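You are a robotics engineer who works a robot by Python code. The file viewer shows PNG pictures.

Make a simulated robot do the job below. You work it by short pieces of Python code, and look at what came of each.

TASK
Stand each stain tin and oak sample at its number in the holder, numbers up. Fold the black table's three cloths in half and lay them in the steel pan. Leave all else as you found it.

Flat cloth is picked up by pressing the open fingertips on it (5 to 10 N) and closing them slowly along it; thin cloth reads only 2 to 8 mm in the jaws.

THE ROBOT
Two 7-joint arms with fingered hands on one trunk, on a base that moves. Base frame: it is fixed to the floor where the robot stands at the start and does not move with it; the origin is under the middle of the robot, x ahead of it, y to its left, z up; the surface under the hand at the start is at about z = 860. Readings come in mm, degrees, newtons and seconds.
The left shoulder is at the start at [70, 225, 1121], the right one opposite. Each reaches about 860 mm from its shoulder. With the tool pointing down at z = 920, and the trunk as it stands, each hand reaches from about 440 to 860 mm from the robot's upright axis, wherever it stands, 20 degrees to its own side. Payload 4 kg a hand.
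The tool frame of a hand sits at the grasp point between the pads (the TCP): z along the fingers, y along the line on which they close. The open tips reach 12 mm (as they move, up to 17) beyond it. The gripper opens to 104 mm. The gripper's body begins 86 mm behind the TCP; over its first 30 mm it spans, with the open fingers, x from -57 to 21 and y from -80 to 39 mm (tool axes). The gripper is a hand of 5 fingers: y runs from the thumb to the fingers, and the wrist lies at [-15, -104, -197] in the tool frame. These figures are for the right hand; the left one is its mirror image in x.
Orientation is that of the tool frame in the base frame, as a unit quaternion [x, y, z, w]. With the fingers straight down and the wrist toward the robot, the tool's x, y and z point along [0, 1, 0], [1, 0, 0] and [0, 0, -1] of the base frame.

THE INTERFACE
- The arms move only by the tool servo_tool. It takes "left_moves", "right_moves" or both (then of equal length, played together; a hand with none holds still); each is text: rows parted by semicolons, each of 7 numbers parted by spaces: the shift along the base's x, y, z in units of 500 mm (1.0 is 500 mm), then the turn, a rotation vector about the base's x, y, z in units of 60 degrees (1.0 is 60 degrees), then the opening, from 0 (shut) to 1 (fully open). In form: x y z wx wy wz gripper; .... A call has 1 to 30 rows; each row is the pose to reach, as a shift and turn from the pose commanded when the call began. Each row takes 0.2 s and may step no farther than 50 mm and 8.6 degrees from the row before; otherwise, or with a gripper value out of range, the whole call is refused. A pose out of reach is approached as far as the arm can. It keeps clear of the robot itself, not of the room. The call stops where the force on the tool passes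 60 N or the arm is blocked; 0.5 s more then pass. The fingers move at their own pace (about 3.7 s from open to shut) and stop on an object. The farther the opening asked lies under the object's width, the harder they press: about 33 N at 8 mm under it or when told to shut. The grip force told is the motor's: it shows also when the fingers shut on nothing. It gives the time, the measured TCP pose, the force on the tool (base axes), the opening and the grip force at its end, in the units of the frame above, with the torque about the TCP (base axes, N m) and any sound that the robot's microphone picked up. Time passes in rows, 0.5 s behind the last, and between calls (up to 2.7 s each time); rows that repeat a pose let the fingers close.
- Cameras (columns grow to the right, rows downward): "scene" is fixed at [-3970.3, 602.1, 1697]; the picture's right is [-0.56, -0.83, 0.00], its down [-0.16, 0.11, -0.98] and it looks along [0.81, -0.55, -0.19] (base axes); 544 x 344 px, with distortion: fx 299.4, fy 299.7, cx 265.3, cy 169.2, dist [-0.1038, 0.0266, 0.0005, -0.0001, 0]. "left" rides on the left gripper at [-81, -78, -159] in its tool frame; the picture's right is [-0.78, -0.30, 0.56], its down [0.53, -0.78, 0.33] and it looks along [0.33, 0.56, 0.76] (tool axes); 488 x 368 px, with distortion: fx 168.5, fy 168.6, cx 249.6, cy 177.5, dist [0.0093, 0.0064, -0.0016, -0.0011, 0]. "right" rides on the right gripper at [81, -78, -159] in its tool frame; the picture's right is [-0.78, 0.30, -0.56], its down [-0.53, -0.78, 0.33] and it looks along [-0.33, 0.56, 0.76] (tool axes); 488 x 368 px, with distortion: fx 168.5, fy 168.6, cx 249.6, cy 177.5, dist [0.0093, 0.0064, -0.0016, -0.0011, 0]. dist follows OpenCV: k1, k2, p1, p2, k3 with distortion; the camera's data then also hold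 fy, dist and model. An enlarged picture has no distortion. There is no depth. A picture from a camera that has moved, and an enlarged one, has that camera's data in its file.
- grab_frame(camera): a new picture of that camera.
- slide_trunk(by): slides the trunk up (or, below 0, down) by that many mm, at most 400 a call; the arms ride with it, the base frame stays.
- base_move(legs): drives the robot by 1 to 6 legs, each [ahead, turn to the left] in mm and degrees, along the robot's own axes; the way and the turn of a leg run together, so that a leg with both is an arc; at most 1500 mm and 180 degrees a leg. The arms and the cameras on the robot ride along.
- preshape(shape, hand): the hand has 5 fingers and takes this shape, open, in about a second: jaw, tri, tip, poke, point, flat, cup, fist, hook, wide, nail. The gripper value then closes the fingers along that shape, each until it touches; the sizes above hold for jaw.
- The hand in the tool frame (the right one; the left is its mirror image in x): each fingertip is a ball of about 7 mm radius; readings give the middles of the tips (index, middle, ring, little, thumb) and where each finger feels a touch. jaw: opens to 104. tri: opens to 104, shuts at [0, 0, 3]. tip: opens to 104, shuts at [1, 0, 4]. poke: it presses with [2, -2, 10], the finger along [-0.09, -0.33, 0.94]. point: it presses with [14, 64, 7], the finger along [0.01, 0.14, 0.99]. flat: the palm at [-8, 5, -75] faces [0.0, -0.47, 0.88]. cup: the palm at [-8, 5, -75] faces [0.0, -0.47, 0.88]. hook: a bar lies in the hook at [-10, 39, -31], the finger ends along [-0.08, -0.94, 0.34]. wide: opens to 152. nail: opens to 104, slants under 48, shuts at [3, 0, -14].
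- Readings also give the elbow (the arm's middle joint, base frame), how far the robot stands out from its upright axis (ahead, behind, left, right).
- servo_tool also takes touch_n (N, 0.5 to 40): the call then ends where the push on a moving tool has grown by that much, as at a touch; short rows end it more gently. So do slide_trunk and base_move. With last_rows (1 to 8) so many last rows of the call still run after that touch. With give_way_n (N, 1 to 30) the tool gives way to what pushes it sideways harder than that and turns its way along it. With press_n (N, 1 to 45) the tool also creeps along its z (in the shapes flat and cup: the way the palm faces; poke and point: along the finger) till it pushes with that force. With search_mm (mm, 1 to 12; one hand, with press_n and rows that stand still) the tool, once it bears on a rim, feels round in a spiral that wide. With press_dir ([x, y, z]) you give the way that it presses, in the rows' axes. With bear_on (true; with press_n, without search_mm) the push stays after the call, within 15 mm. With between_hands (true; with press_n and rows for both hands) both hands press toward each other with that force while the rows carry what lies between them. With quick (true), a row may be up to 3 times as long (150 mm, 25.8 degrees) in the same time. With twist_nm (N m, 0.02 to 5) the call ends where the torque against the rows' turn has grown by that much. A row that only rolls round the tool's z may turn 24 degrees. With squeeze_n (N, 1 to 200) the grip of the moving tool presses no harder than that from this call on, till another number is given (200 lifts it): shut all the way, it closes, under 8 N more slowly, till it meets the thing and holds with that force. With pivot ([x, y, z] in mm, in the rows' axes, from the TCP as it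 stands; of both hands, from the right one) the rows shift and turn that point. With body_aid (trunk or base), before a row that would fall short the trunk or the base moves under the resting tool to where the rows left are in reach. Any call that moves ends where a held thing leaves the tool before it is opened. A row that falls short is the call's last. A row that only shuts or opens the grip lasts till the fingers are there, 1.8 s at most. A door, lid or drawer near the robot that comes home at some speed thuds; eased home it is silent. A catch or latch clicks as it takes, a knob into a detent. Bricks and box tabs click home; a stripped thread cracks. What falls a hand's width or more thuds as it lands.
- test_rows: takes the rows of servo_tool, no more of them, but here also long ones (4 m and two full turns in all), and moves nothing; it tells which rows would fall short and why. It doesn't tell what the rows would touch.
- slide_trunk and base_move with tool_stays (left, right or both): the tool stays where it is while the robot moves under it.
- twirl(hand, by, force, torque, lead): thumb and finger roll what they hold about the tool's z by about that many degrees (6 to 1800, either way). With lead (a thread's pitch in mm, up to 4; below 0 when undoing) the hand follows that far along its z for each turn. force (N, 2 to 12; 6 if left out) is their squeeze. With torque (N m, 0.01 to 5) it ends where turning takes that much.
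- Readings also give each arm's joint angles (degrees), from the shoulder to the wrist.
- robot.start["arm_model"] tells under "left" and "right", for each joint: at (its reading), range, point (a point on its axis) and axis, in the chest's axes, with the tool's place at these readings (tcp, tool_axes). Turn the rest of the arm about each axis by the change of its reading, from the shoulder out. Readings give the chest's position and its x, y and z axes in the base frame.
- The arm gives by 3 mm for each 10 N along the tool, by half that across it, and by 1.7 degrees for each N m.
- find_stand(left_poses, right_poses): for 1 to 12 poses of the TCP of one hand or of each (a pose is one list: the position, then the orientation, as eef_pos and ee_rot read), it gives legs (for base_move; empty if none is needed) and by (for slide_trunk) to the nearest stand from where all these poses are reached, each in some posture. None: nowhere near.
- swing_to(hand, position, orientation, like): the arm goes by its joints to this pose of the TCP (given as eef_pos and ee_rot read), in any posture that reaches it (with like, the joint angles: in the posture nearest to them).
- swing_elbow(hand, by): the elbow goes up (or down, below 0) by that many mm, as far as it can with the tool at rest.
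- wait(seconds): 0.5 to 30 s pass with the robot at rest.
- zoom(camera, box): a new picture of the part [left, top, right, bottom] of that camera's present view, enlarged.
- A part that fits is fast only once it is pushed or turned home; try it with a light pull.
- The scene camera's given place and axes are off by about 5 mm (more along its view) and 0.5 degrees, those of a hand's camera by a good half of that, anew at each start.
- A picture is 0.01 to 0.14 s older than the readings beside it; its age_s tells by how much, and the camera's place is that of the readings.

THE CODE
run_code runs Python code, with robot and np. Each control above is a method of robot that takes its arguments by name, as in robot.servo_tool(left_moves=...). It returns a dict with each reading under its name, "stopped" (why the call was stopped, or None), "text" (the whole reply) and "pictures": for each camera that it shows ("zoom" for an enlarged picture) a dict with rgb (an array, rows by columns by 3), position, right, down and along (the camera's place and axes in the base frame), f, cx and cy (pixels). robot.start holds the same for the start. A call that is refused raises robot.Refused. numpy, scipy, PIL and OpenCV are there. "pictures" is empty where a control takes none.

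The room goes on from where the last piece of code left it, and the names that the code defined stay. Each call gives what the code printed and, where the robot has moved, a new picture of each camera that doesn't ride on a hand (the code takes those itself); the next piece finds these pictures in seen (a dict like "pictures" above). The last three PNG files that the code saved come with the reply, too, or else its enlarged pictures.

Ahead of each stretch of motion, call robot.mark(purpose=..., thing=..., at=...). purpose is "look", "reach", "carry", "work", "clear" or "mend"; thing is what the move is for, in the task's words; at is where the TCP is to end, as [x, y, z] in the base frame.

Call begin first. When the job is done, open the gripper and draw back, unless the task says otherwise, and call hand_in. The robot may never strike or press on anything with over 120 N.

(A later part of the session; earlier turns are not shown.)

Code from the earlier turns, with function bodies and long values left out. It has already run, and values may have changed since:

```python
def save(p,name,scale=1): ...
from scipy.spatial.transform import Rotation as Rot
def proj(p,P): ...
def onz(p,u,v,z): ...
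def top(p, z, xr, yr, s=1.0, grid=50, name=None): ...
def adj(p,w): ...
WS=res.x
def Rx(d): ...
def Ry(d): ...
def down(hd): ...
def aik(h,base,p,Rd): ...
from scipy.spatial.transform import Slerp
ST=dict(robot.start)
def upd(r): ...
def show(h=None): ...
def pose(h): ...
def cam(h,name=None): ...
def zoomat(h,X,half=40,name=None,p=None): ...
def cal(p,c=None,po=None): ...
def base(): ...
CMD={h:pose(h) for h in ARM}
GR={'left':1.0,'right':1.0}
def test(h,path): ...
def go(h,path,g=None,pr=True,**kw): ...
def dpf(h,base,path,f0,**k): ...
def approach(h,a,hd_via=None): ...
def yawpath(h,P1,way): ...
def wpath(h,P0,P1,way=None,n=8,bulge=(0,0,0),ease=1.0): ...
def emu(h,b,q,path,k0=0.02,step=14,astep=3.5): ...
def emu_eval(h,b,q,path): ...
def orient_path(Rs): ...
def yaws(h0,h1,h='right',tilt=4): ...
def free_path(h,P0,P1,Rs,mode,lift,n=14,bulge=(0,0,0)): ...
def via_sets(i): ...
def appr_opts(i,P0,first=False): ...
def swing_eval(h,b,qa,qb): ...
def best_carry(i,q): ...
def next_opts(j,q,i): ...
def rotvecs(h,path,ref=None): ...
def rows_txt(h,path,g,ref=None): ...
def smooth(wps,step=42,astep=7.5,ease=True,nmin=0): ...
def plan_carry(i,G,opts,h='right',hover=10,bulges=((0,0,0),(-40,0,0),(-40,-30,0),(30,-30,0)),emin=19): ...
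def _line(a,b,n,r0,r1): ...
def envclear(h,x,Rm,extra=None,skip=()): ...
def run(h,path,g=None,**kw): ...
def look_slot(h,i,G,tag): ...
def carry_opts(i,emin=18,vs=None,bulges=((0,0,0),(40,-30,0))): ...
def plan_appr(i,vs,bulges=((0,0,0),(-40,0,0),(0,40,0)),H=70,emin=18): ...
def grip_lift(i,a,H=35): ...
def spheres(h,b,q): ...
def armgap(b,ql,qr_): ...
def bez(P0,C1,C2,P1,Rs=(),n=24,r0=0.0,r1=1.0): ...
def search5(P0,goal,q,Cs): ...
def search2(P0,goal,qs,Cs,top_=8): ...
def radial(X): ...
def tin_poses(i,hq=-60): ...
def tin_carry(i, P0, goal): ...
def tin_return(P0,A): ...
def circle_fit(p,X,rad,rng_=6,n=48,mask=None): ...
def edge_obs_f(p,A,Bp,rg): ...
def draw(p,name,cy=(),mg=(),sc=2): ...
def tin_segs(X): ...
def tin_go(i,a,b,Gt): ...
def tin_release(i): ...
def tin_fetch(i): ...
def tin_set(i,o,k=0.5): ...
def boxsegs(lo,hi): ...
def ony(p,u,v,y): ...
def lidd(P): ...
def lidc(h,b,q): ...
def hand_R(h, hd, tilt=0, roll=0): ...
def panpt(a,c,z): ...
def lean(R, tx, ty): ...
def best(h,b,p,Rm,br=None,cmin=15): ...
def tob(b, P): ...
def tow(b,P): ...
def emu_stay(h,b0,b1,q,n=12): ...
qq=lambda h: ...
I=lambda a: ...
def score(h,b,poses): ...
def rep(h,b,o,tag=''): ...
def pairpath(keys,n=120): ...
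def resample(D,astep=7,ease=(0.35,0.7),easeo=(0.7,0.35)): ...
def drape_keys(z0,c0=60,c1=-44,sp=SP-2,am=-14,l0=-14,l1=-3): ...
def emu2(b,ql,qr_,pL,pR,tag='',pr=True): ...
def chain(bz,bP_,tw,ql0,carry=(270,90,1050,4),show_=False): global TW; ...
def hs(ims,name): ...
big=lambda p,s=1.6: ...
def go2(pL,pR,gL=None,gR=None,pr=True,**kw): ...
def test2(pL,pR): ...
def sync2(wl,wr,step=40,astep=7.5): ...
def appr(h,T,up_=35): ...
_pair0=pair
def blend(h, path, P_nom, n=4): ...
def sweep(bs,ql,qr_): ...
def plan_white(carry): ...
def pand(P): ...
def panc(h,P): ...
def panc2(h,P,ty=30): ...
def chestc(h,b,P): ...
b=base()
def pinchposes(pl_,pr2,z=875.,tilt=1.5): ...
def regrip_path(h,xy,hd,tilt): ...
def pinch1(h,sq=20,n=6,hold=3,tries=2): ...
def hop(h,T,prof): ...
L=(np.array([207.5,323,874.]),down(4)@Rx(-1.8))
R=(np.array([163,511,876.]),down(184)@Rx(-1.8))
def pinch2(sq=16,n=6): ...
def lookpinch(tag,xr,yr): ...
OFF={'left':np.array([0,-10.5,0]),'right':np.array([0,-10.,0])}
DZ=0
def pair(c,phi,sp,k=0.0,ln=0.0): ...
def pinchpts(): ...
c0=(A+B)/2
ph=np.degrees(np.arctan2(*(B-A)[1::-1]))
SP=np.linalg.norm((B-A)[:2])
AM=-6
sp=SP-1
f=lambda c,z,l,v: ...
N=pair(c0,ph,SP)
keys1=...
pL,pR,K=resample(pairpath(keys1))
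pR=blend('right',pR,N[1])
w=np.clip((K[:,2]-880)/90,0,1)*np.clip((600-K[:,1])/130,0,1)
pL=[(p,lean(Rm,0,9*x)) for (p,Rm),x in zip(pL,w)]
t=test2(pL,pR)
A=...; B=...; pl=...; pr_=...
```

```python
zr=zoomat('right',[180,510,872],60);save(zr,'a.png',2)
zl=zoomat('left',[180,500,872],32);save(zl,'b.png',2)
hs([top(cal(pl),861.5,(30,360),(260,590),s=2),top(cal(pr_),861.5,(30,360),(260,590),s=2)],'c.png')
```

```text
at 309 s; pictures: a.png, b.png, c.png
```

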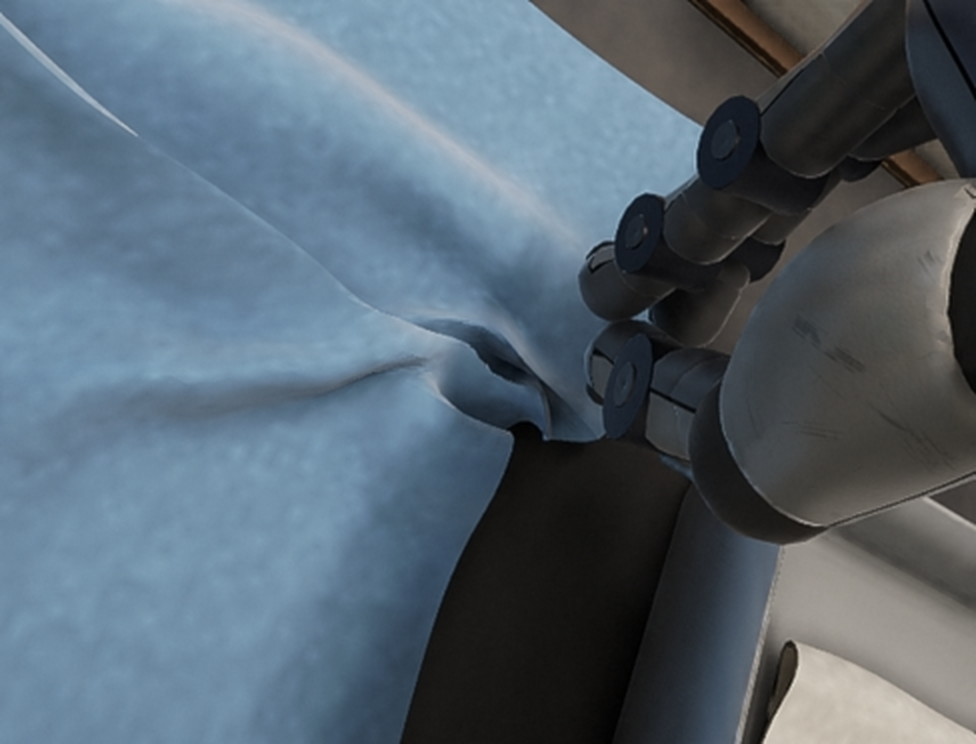

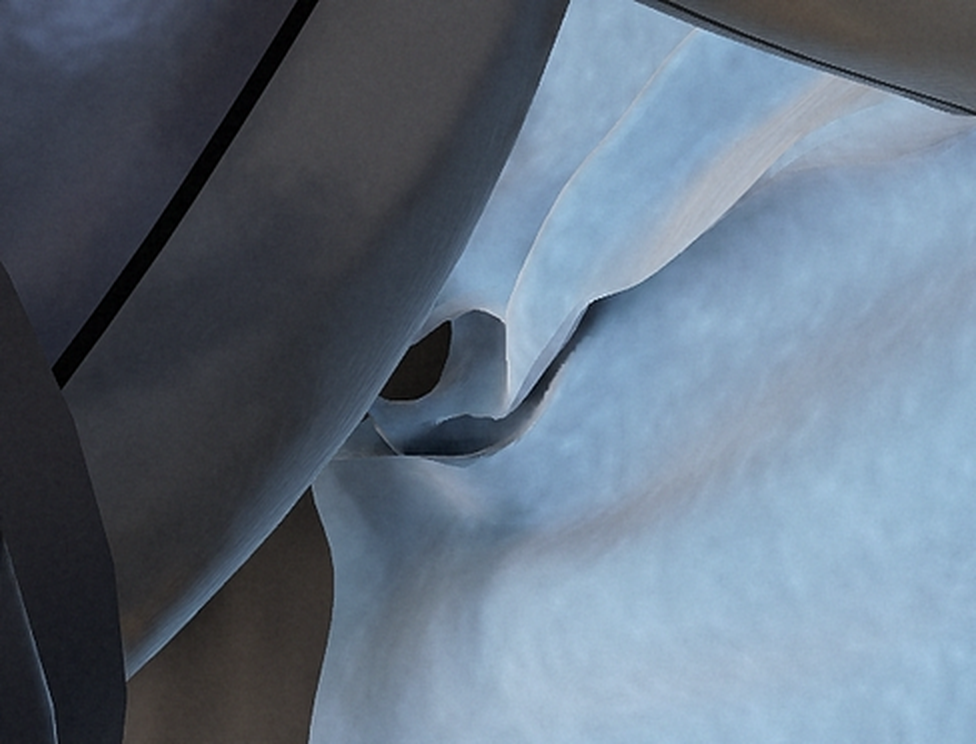

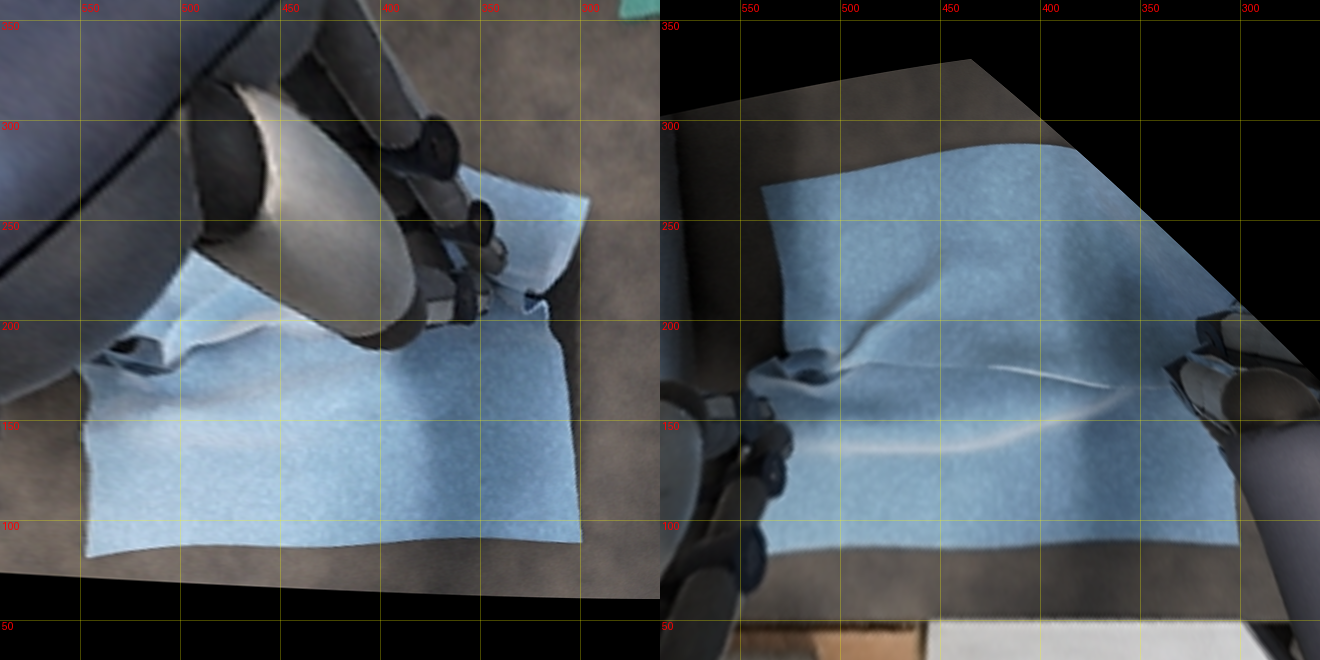

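```python
P=CMD['right'];RT=down(182)@Rx(0.5);T=np.array([238,512,873.]);sl=Slerp([0,1],Rot.from_matrix([P[1],RT]));path=[]
for s,z in[(0.12,921),(0.42,917),(0.72,906),(0.93,892),(1,880),(1,873)]:
    p=P[0]+(T-P[0])*s;p[2]=z;path.append((p,sl(s).as_matrix()))
drag=[(T+[40*s,0,0],RT) for s in(0,0,0.05,0.18,0.36,0.56,0.75,0.9,1)]
print([round(panc2('right',P_,12)) for P_ in path+drag],test('right',path+drag));emu2(b,qq('left'),qq('right'),[CMD['left']]*15,path+drag,'pull')
robot.mark(purpose='mend',thing='blue cloth',at=[278,512,872])
r=go('right',path,0,pr=False)
if not r['stopped']:
    r=go('right',drag,0,press_n=4)
pl=cam('left','Lb11');pr_=cam('right','Rb11')
hs([top(cal(pl),861.5,(30,360),(260,590),s=2),top(cal(pr_),861.5,(30,360),(260,590),s=2)],'c.png');hs([big(pl),big(pr_)],'a.png');show();print(ST['right_fingertips'])
```

```text
[41, 43, 44, 31, 21, 15, 15, 15, 15, 16, 16, 17, 17, 18, 18] every row is in reach
pull left err 0.0 mg 19 cl 31 lid 31 q [31, -4, -87, 108, 16, -77, 34] elb [-167, 478, 1023]
pull right err 0.4 mg 22 cl 135 lid 83 q [22, 44, -32, 94, 84, -88, -85] elb [406, 221, 1079]
   gap 70 min j4 [108, 94] min j2 [-4, 35]
right pos [275.8, 511.4, 871.7] F [-2.8, -0.6, 3.7] gap 0.0 gf 13.2 q [19.6, 41.2, -28.5, 94.0, 81.3, -90.1, -85.6] elb [395.0, 220.0, 1069.0]
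t 313.3 base [-70.6, 193.7, 71.7] chest [-72.7, 192.5, 1303.0] stopped None
["right joints allow a turn about the tool's z of: [100.0, -130.0]", 'stops so far: 1']
left pos [208.2, 330.7, 923.9] F [-2.0, 0.2, 1.1] gap 0.0 gf 12.8 q [31.0, -4.4, -86.9, 108.3, 15.6, -77.1, 34.1] elb [-168.0, 476.0, 1023.0]
right pos [275.8, 511.4, 871.7] F [-2.8, -0.6, 3.7] gap 0.0 gf 13.2 q [19.6, 41.2, -28.5, 94.0, 81.3, -90.1, -85.6] elb [395.0, 220.0, 1069.0]
t 313.3 base [-70.6, 193.7, 71.7] chest [-72.7, 192.5, 1303.0] stopped None
[[9.8, -0.4, 3.1], [-7.2, 0.3, 3.0], [-25.3, -5.3, -64.7], [-37.4, -5.9, -70.2], [1.6, -6.3, 2.5]]
at 313 s; pictures: scene, c.png, a.png
```

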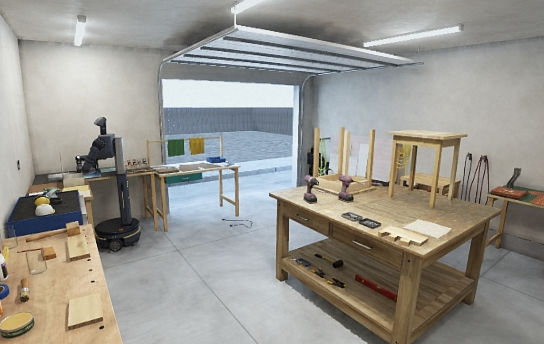

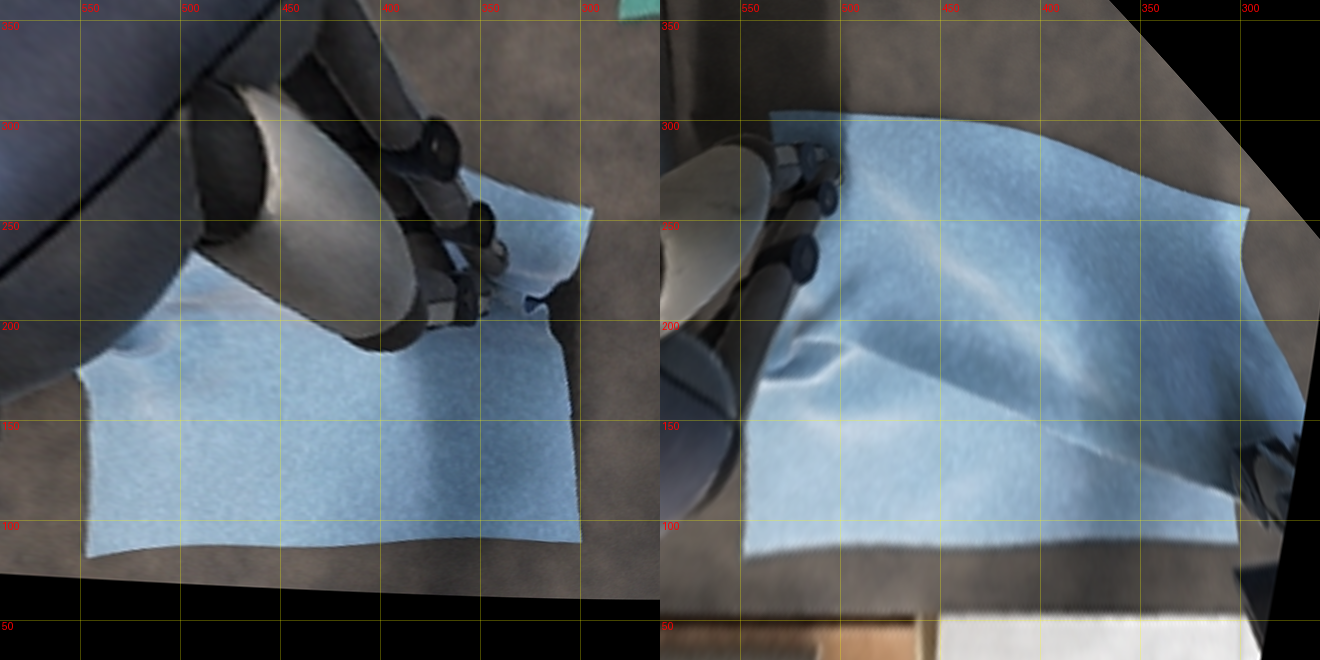

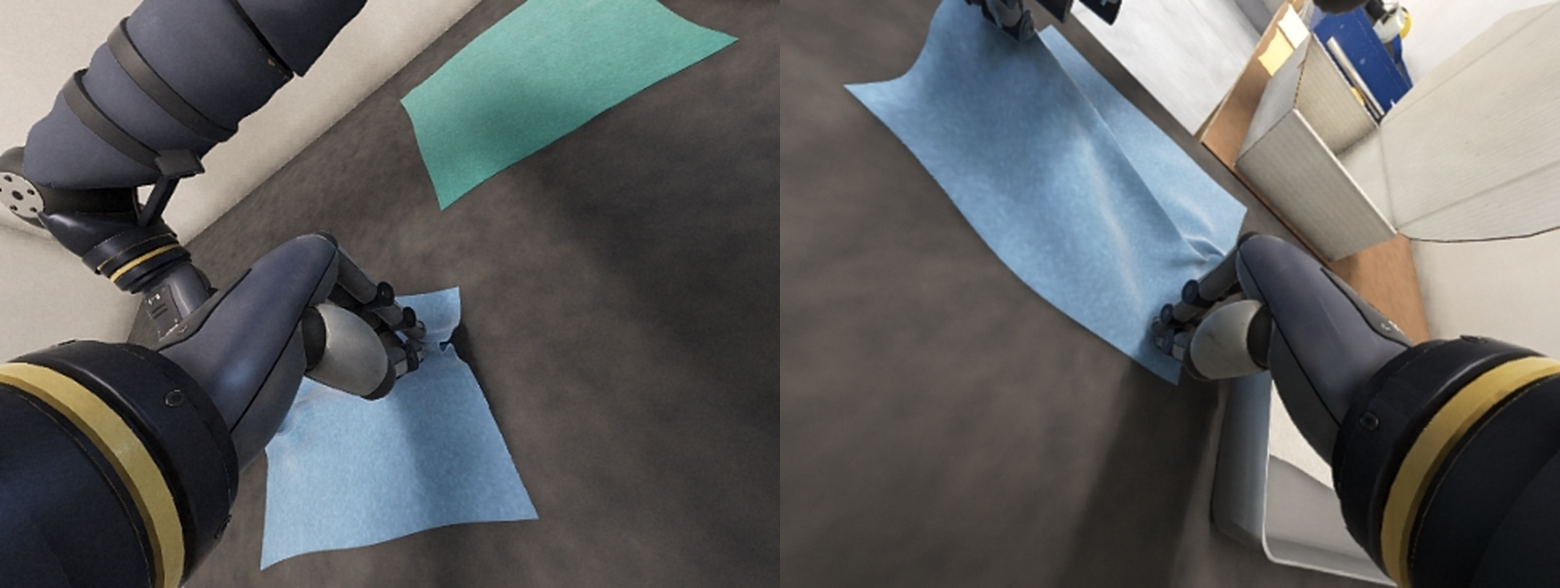

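```python
CMD['right']=(pose('right')[0]+[0,0,2],CMD['right'][1])
R=(np.array([184,509,876.]),down(182)@Rx(-1.5))
prof=[(0,881),(0.02,891),(0.12,898),(0.3,901),(0.52,902),(0.74,902),(0.91,899),(1,893),(1,884),(1,877)]
pR=hop('right',R,prof);g=[0,0]+[0.47]*8
print([round(panc2('right',P_,33)) for P_ in pR])
robot.mark(purpose='mend',thing='blue cloth',at=[184,509,872])
r=go('right',pR,g)
p,Rm=pose('right');print(np.round((np.array(ST['right_fingertips'])@Rm.T+p)[[0,1,4]],1).tolist())
zr=zoomat('right',pose('right')[0],55);save(zr,'a.png',2)
pr_=cam('right','Rb12');top(cal(pr_),861.5,(30,360),(260,590),s=2,name='c.png')
```

```text
[24, 33, 39, 41, 42, 41, 39, 34, 27, 21]
right pos [185.9, 509.0, 872.8] F [1.9, -3.3, 0.2] gap 48.3 gf 0.1 q [17.8, 35.4, -33.3, 102.3, 76.3, -86.8, -74.7] elb [368.0, 227.0, 1046.0]
t 315.9 base [-70.6, 193.7, 71.7] chest [-71.8, 192.6, 1303.0] stopped None
["right joints allow a turn about the tool's z of: [70.0, -170.0]", 'stops so far: 1']
[[155.9, 500.2, 869.1], [153.4, 517.0, 868.9], [218.8, 510.1, 869.6]]
at 316 s; pictures: scene, a.png, c.png
```

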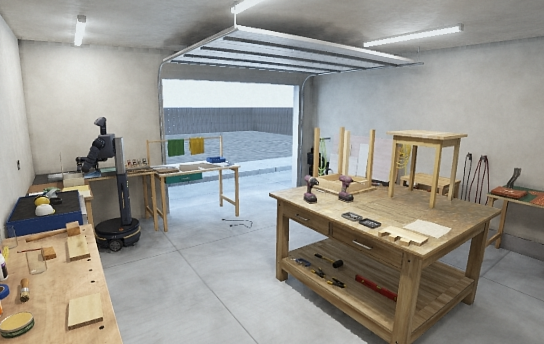

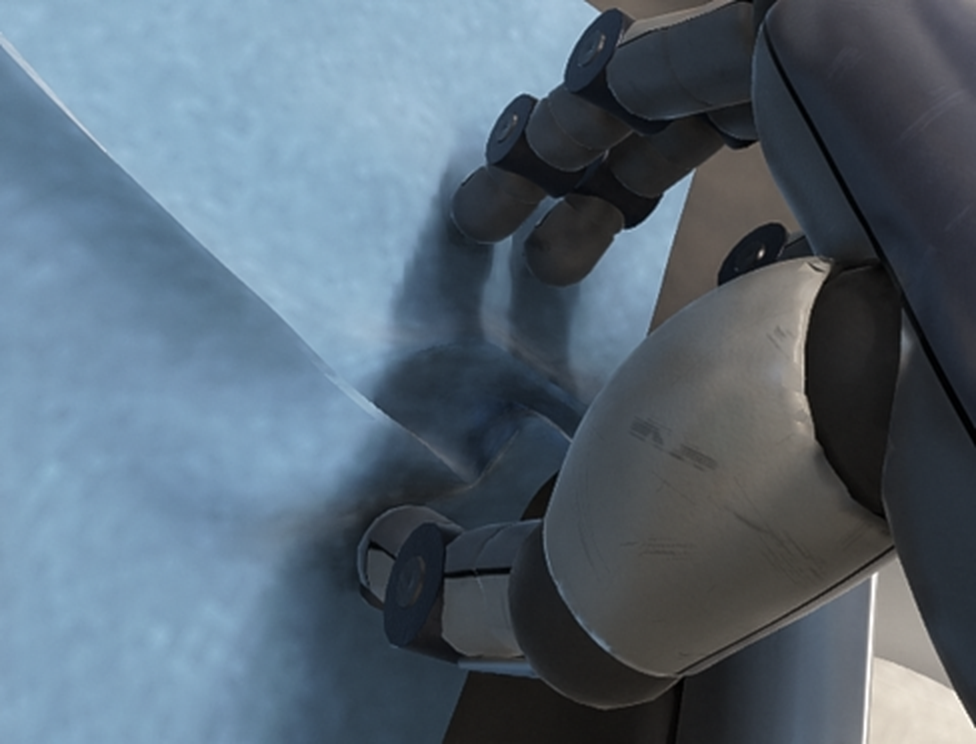

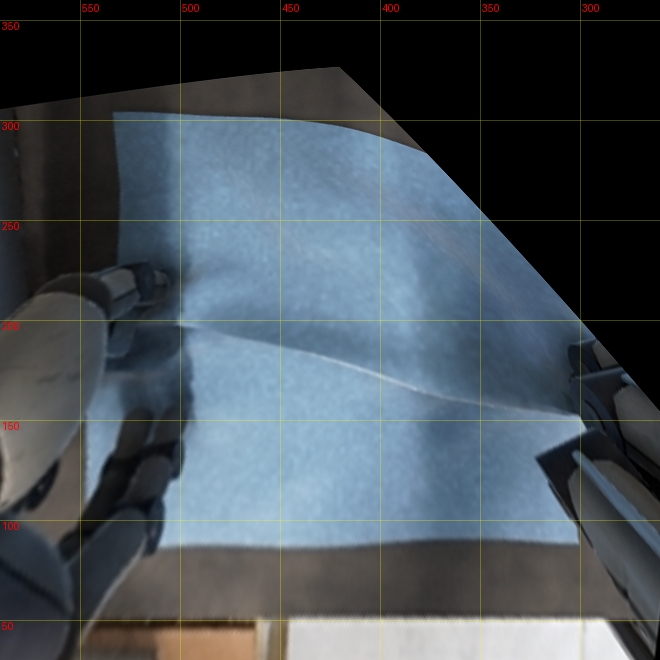

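```python
P=CMD['right'];P2=(P[0],P[1]@Rx(-1.0))
r=go('right',[P2]*8,[0.47]*4+[0]*4,press_n=5,squeeze_n=16)
lookpinch('b13',(30,360),(260,590))
```

```text
right pos [186.7, 509.5, 872.7] F [4.1, -1.2, 6.0] gap 0.0 gf 15.4 q [17.7, 35.4, -32.8, 101.5, 77.5, -86.7, -75.6] elb [368.0, 226.0, 1046.0]
t 320.0 base [-70.6, 193.7, 71.7] chest [-71.7, 192.5, 1303.0] stopped None
["right joints allow a turn about the tool's z of: [70.0, -160.0]", 'stops so far: 1']
left [[-7.9, -2.9, 1.9], [10.6, -5.8, 1.9], [0.2, -14.6, 2.6]] [[207.0, 322.5, 922.2], [202.1, 340.6, 920.8], [194.5, 329.2, 920.8]]
right [[7.7, -1.8, 2.0], [-7.7, -2.4, 3.0], [1.2, -16.7, 2.7]] [[188.7, 501.9, 870.6], [188.7, 517.3, 869.6], [203.3, 508.9, 869.3]]
at 320 s; pictures: scene, b.png, c.png, a.png
```

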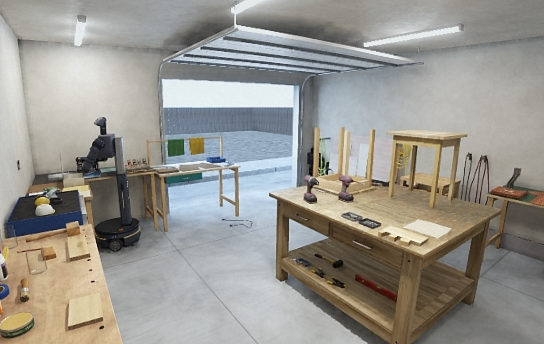

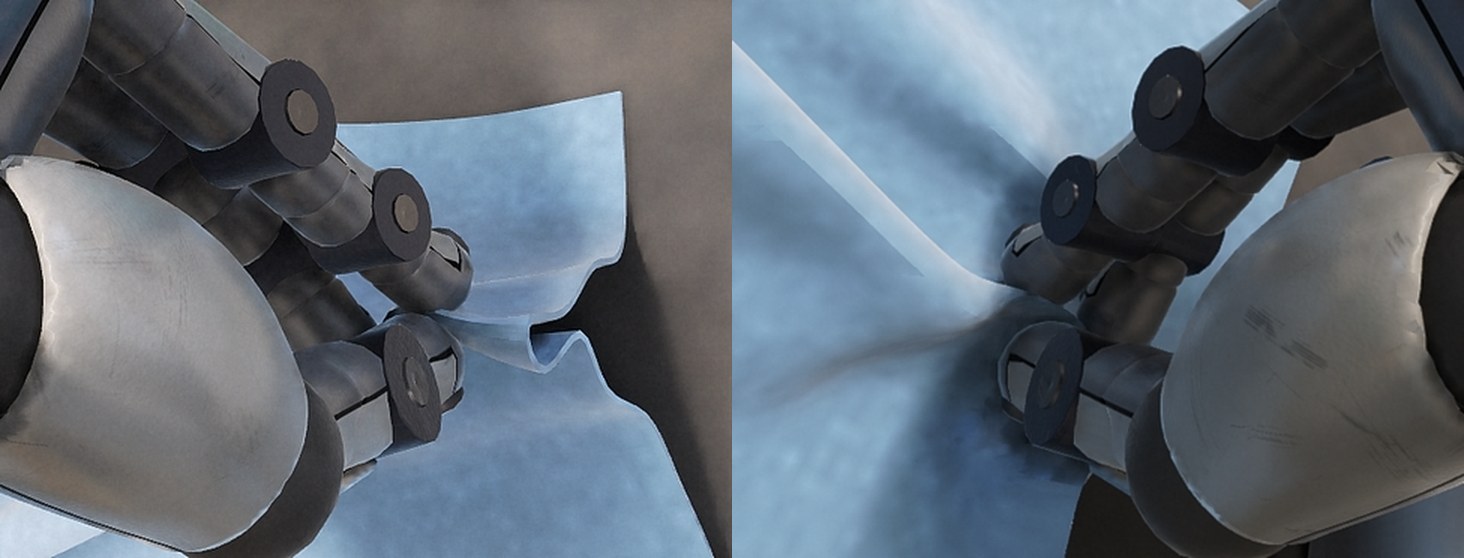

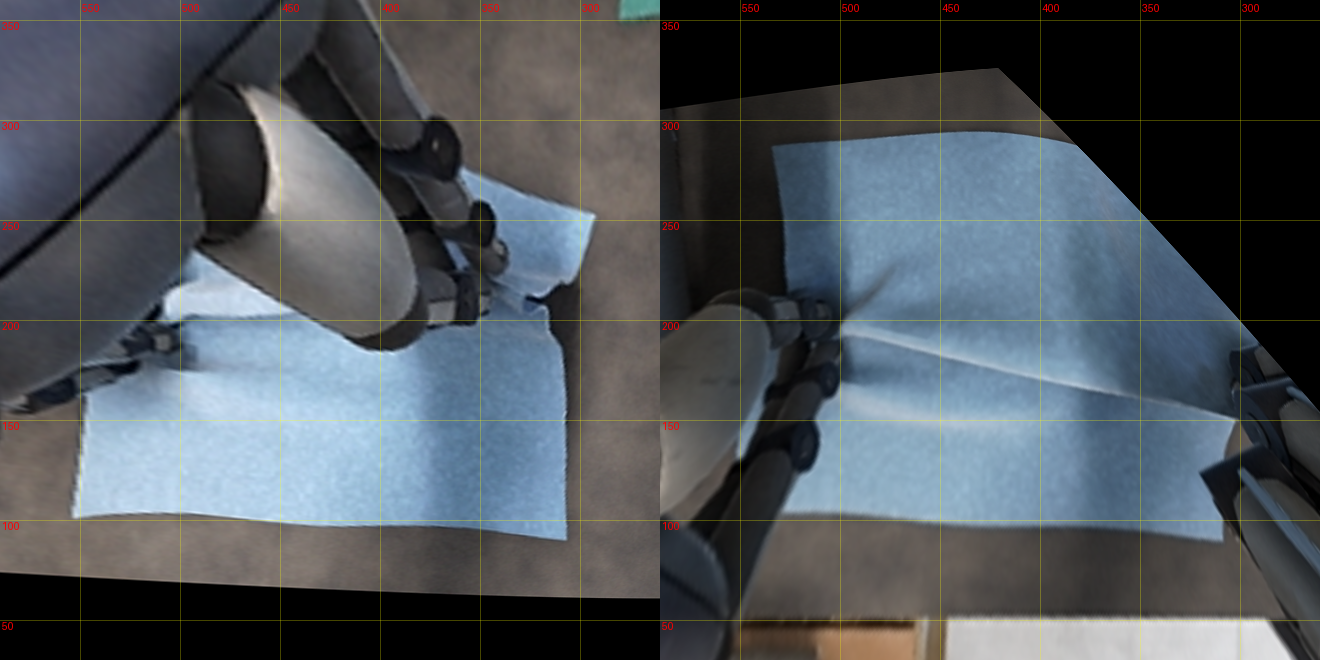

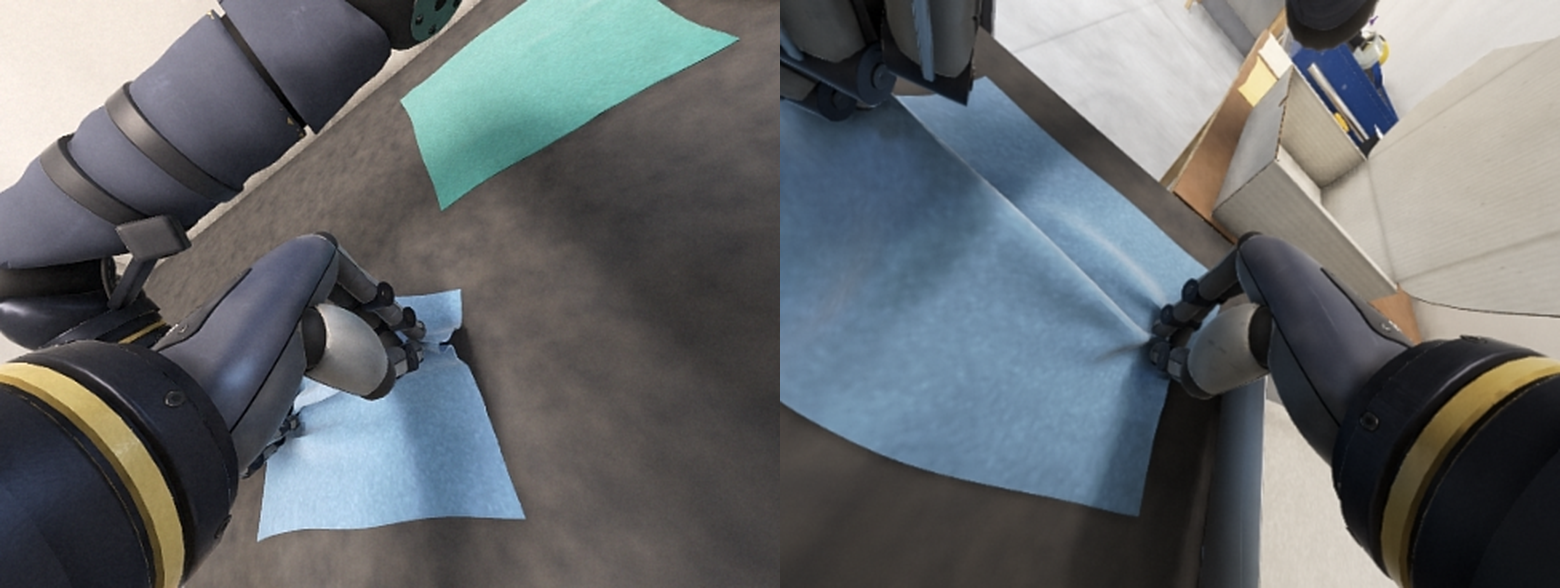

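```python
OFF={'left':np.array([0,-9.5,0]),'right':np.array([0,-9.5,0])}
for h in('left','right'): CMD[h]=pose(h)
A,B=pinchpts();SP=np.linalg.norm(B-A);u=(B-A)*[1,1,0];u/=np.linalg.norm(u);ph=np.degrees(np.arctan2(u[1],u[0]));print(I(A),I(B),SP,ph)
sp=SP-0.5;c0=A+u*sp/2
AM=-4;f=lambda c,z,l,v:[*panpt(AM,c,z),95.5,sp,1,l,v]
TW={'L':(0,-8,-12),'R':(-8,0,-19)}
keys1=[[*c0,ph,sp,0,0,22],[c0[0]+3,c0[1]+10,965,ph+1,sp,0,0,30],[c0[0]+14,c0[1]+38,1020,ph+2,sp,0.1,0,34],[255,580,1046,95,sp,0.6,-5,36],f(64,1034,-12,28)]
pL,pR,K=resample(pairpath(keys1),ease=(0.8,));N=pair(c0,ph,sp)
w=np.clip((K[:,2]-900)/70,0,1)*np.clip((600-K[:,1])/130,0,1)
pL=blend('left',[(p,lean(Rm,0,9*x)) for (p,Rm),x in zip(pL,w)],N[0],3)
pre=[]
for s in(0.1,0.32,0.64,1.0):
    dz=(B[2]-A[2])*(1-s);pt=A+u*np.sqrt(sp**2-dz**2)+[0,0,dz];Rm=Slerp([0,1],Rot.from_matrix([CMD['right'][1],N[1][1]]))(s).as_matrix();pre.append((pt-Rm@OFF['right'],Rm))
pL=[CMD['left']]*4+pL;pR=pre+pR
t=test2(pL,pR);print(len(pL),t,min(chestc('left',b,P_) for P_ in pL));emu2(b,qq('left'),qq('right'),pL,pR,'lift')
print([round(np.linalg.norm((a[0]+a[1]@OFF['left'])-(c[0]+c[1]@OFF['right'])),1) for a,c in zip(pL,pR)])
```

```text
[200, 330, 923] [196, 510, 872] 187.20610044103768 91.07243643809791
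18 every row is in reach 17.342931766200678
lift left err 0.5 mg 15 cl 31 lid 31 q [58, -4, -70, 77, 35, -45, 8] elb [-137, 584, 1135]
lift right err 0.7 mg 21 cl 130 lid 82 q [73, 14, -48, 35, 80, -81, -103] elb [325, 464, 1218]
   gap 27 min j4 [77, 35] min j2 [-8, 14]
[np.float64(186.7), np.float64(186.7), np.float64(186.7), np.float64(186.7), np.float64(186.7), np.float64(186.7), np.float64(186.7), np.float64(186.7), np.float64(186.8), np.float64(186.8), np.float64(186.8), np.float64(186.7), np.float64(186.7), np.float64(186.7), np.float64(186.7), np.float64(186.7), np.float64(186.7), np.float64(186.7)]
at 320 s; pictures: scene
```

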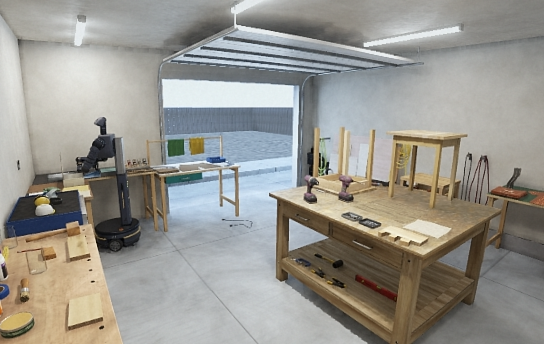

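```python
sp=SP-3;c0=A+u*sp/2
keys1=[[*c0,ph,sp,0,0,22],[c0[0]+3,c0[1]+10,965,ph+1,sp,0,0,30],[c0[0]+14,c0[1]+38,1020,ph+2,sp,0.1,0,34],[255,580,1046,95,sp,0.6,-5,36],f(64,1034,-12,28)]
pL,pR,K=resample(pairpath(keys1),ease=(0.8,));N=pair(c0,ph,sp)
w=np.clip((K[:,2]-900)/70,0,1)*np.clip((600-K[:,1])/130,0,1)
pL=blend('left',[(p,lean(Rm,0,9*x)) for (p,Rm),x in zip(pL,w)],N[0],3)
pre=[]
for s in(0.1,0.32,0.64,1.0):
    dz=(B[2]-A[2])*(1-s);pt=A+u*np.sqrt((SP-3*min(1,s*3))**2-dz**2)+[0,0,dz];Rm=Slerp([0,1],Rot.from_matrix([CMD['right'][1],N[1][1]]))(s).as_matrix();pre.append((pt-Rm@OFF['right'],Rm))
pL=[CMD['left']]*4+pL;pR=pre+pR
t=test2(pL,pR);print(t)
def lookhang(tag):
    pl=cam('left','L'+tag);pr_=cam('right','R'+tag);hs([big(pl),big(pr_)],'a.png')
    print(ST['left_fingertips'],ST['right_fingertips'])
    z=robot.zoom(camera='scene',box=[48,150,90,180])['pictures']['zoom'];za=adj(z,WS);A,B=pinchpts();u=(B-A)/np.linalg.norm(B-A)
    draw(za,'b.png',[(A-u*40+[0,0,zz-A[2]],A+u*240+[0,0,zz-A[2]]) for zz in(910,930,950,A[2])],[])
if t.startswith('every'):
    robot.mark(purpose='work',thing='blue cloth',at=I(pR[-1][0]))
    r=go2(pL,pR,0,0,squeeze_n=15);lookhang('b14')
```

```text
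every row is in reach
left pos [334.0, 644.6, 1037.6] F [-1.9, 0.4, 0.9] gap 0.0 gf 15.5 q [71.2, -1.1, -87.1, 76.9, 38.7, -36.2, 25.2] elb [-141.0, 617.9, 1197.0]
right pos [297.0, 827.1, 1030.4] F [-0.5, -1.2, -1.4] gap 0.0 gf 15.2 q [69.7, 12.0, -36.4, 36.1, 69.5, -84.3, -103.4] elb [315.0, 466.0, 1205.0]
t 324.1 base [-70.6, 193.7, 71.7] chest [-71.8, 193.2, 1302.4] stopped None
["left joints allow a turn about the tool's z of: [10.0, -60.0]", "right joints allow a turn about the tool's z of: [50.0, -10.0]", 'stops so far: 1']
[[-8.9, -3.6, 1.8], [9.2, -5.7, 0.4], [24.9, -4.4, -65.7], [36.6, -6.1, -70.3], [-1.3, -14.7, 2.2]] [[8.8, -1.7, 3.4], [-10.1, -2.9, 2.0], [-24.7, -4.0, -66.2], [-37.4, -5.6, -69.7], [1.2, -15.7, 3.0]]
at 325 s; pictures: scene, a.png, b.png
```

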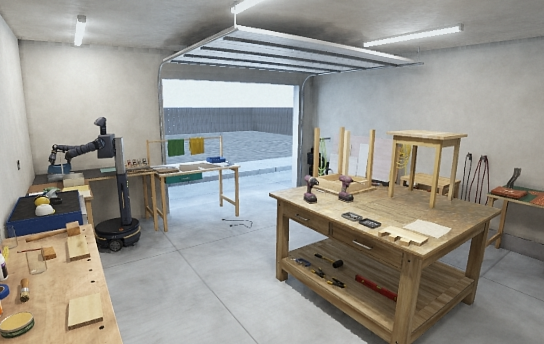

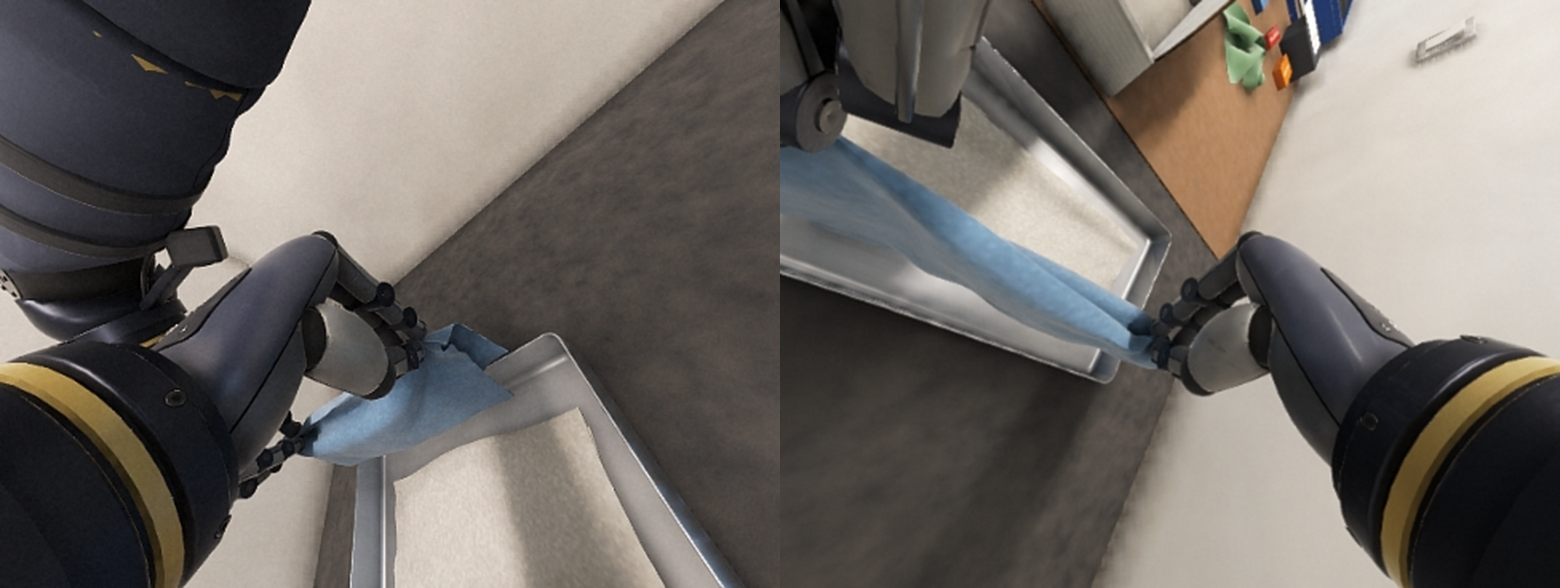

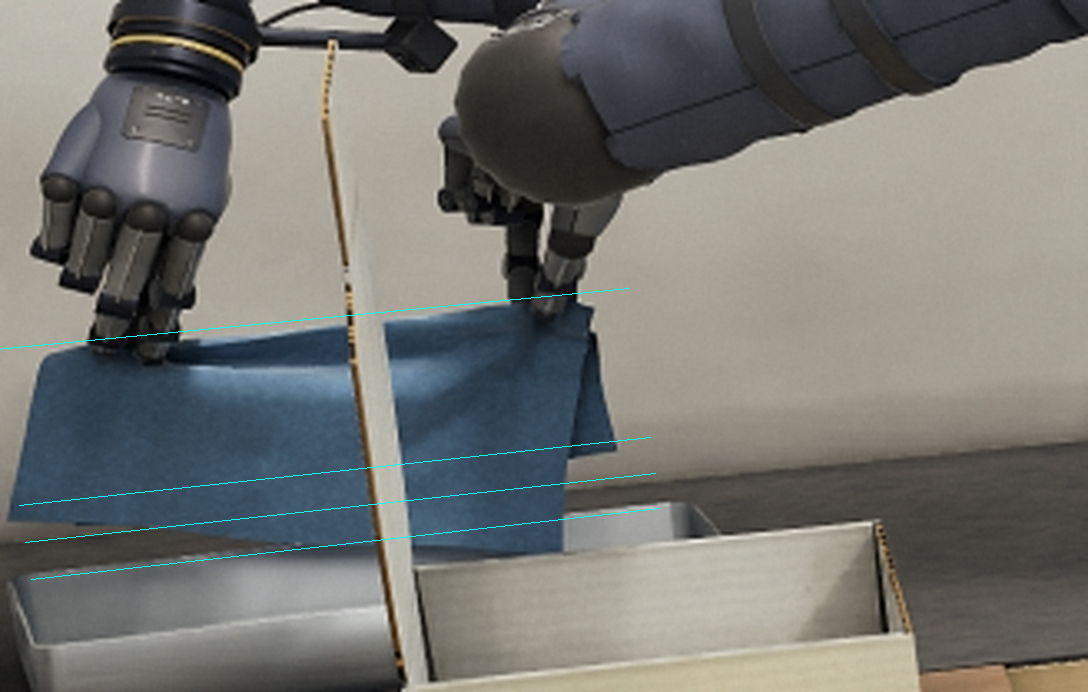

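```python
def key2(aL,cL,cR,z,ln,v,k=1):
    dc=cR-cL;da=np.sqrt(sp**2-dc**2);return [*panpt(aL+da/2,(cL+cR)/2,z),95.5-np.degrees(np.arcsin(dc/sp)),sp,k,ln,v]
keys2=[key2(AM-sp/2,64,64,1034,-12,18),key2(-118,80,78,1026,-12,16),key2(-122,82,80,1008,-12,14),key2(-119,65,80,986,-12,16),key2(-114,43,80,964,-11,16),key2(-109,22,63,946,-9,18),key2(-102,-11,32,922,-5,18),key2(-96,-37,3,905,-1,16),key2(-93,-52,-15,897,0,14)]
dL,dR,K=resample(pairpath(keys2));ql,qr2=emu2(base(),qq('left'),qq('right'),dL,dR,'drape');print(len(dL),test2(dL,dR),[round(panc2('left',P,20)) for P in dL[-5:]],[round(panc2('right',P,20)) for P in dR[-8:]])
print(lidc('left',base(),qq('left')),armgap(base(),qq('left'),qq('right')))
```

```text
drape left err 0.9 mg 17 cl 14 lid 16 q [71, 10, -106, 82, 51, -24, 12] elb [-205, 636, 1192]
drape right err 0.4 mg 29 cl 99 lid 94 q [54, 8, -33, 38, 71, -67, -98] elb [281, 440, 1122]
   gap 27 min j4 [73, 38] min j2 [-6, 8]
17 every row is in reach [28, 24, 13, 7, 4] [39, 39, 45, 45, 40, 36, 27, 23]
33.6907205681423 24.549440626253926
at 325 s; pictures: scene
```

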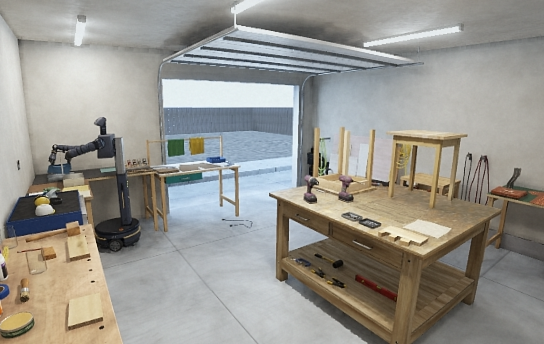

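```python
z=robot.zoom(camera='scene',box=[48,150,90,180])['pictures']['zoom'];za=adj(z,WS)
def onx(p,u,v,x):
    a=onz(p,u,v,1000.);c=np.array(p['position']);return c+(a-c)*(x-c[0])/(a[0]-c[0])
for u,v in[(405,685),(352,350),(325,118),(333,42)]: print(I(onx(za,u/2,v/2,-260)),I(onx(za,u/2,v/2,-330)))
for u,v in[(415,560),(385,330),(350,170)]: print('far edge',I(onx(za,u/2,v/2,30)),I(onx(za,u/2,v/2,102)))
print('elbow in picture',proj(za,np.array(ST['left_elbow']))*2)
for P in dL[::4]+[dL[-1]]:
    Q,E,m=aik('left',base(),*P);print(I(E[E[:,1].argmax()]),end=' ')
```

```text
[-260, 712, 945] [-330, 710, 960]
[-260, 714, 1107] [-330, 712, 1118]
[-260, 711, 1216] [-330, 709, 1225]
[-260, 704, 1251] [-330, 702, 1260]
far edge [30, 709, 950] [102, 711, 937]
far edge [30, 708, 1069] [102, 710, 1058]
far edge [30, 713, 1152] [102, 715, 1142]
elbow in picture [569.  108.7]
[-126, 628, 1259] [-106, 616, 1254] [-139, 630, 1244] [-165, 639, 1239] [-174, 644, 1249] [-174, 644, 1249]
at 325 s; pictures: 675_zoom.png
```

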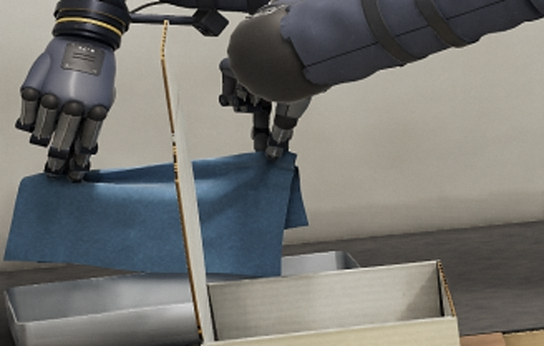

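```python
robot.mark(purpose='carry',thing='blue cloth',at=I(dR[-1][0]))
r=upd(robot.swing_elbow(hand='left',by=-70));show('left')
ql,qr2=emu2(base(),qq('left'),qq('right'),dL,dR,'drape');t=test2(dL,dR);print(t)
if t.startswith('every') and lidc('left',base(),ql)>30:
    r=go2(dL,dR,0,0)
    pl=cam('left','Lb15');pr_=cam('right','Rb15');hs([big(pl),big(pr_)],'a.png')
    hs([top(cal(pl),869,(120,420),(540,920),s=2),top(cal(pr_),869,(120,420),(540,920),s=2)],'c.png')
    print('lid',lidc('left',base(),qq('left')))
```

```text
left pos [333.9, 644.7, 1037.7] F [-1.8, 0.7, 0.8] gap 0.0 gf 14.4 q [58.2, -3.7, -70.0, 76.8, 35.1, -44.7, 7.9] elb [-137.0, 585.0, 1136.0]
t 326.1 base [-70.6, 193.7, 71.7] chest [-71.6, 192.8, 1302.6] stopped None
drape left err 0.6 mg 15 cl 30 lid 28 q [56, 12, -85, 82, 51, -37, -7] elb [-223, 604, 1123]
drape right err 0.4 mg 29 cl 99 lid 94 q [54, 8, -33, 38, 71, -67, -98] elb [281, 440, 1123]
   gap 27 min j4 [73, 38] min j2 [-8, 8]
every row is in reach
at 326 s; pictures: scene
```

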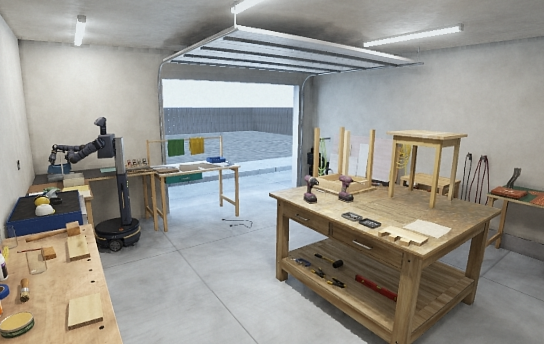

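```python
r=go2(dL,dR,0,0)
pl=cam('left','Lb15');pr_=cam('right','Rb15');hs([big(pl),big(pr_)],'a.png')
hs([top(cal(pl),869,(120,420),(540,920),s=2),top(cal(pr_),869,(120,420),(540,920),s=2)],'c.png')
print('lid',lidc('left',base(),qq('left')))
```

```text
left pos [218.3, 634.5, 899.1] F [-1.1, 1.2, 0.9] gap 0.0 gf 15.2 q [62.5, 11.8, -93.7, 82.4, 52.1, -31.7, -0.5] elb [-219.0, 620.0, 1151.0]
right pos [219.1, 820.3, 895.0] F [1.0, -2.5, -1.4] gap 0.0 gf 14.9 q [53.5, 7.3, -31.8, 37.6, 70.2, -66.6, -98.3] elb [279.0, 440.0, 1121.0]
t 330.3 base [-70.6, 193.7, 71.7] chest [-71.8, 193.1, 1302.7] stopped None
["left joints allow a turn about the tool's z of: [10.0, -90.0]", "right joints allow a turn about the tool's z of: [60.0, -10.0]", 'stops so far: 1']
lid 28.292300105952805
at 330 s; pictures: scene, a.png, c.png
```

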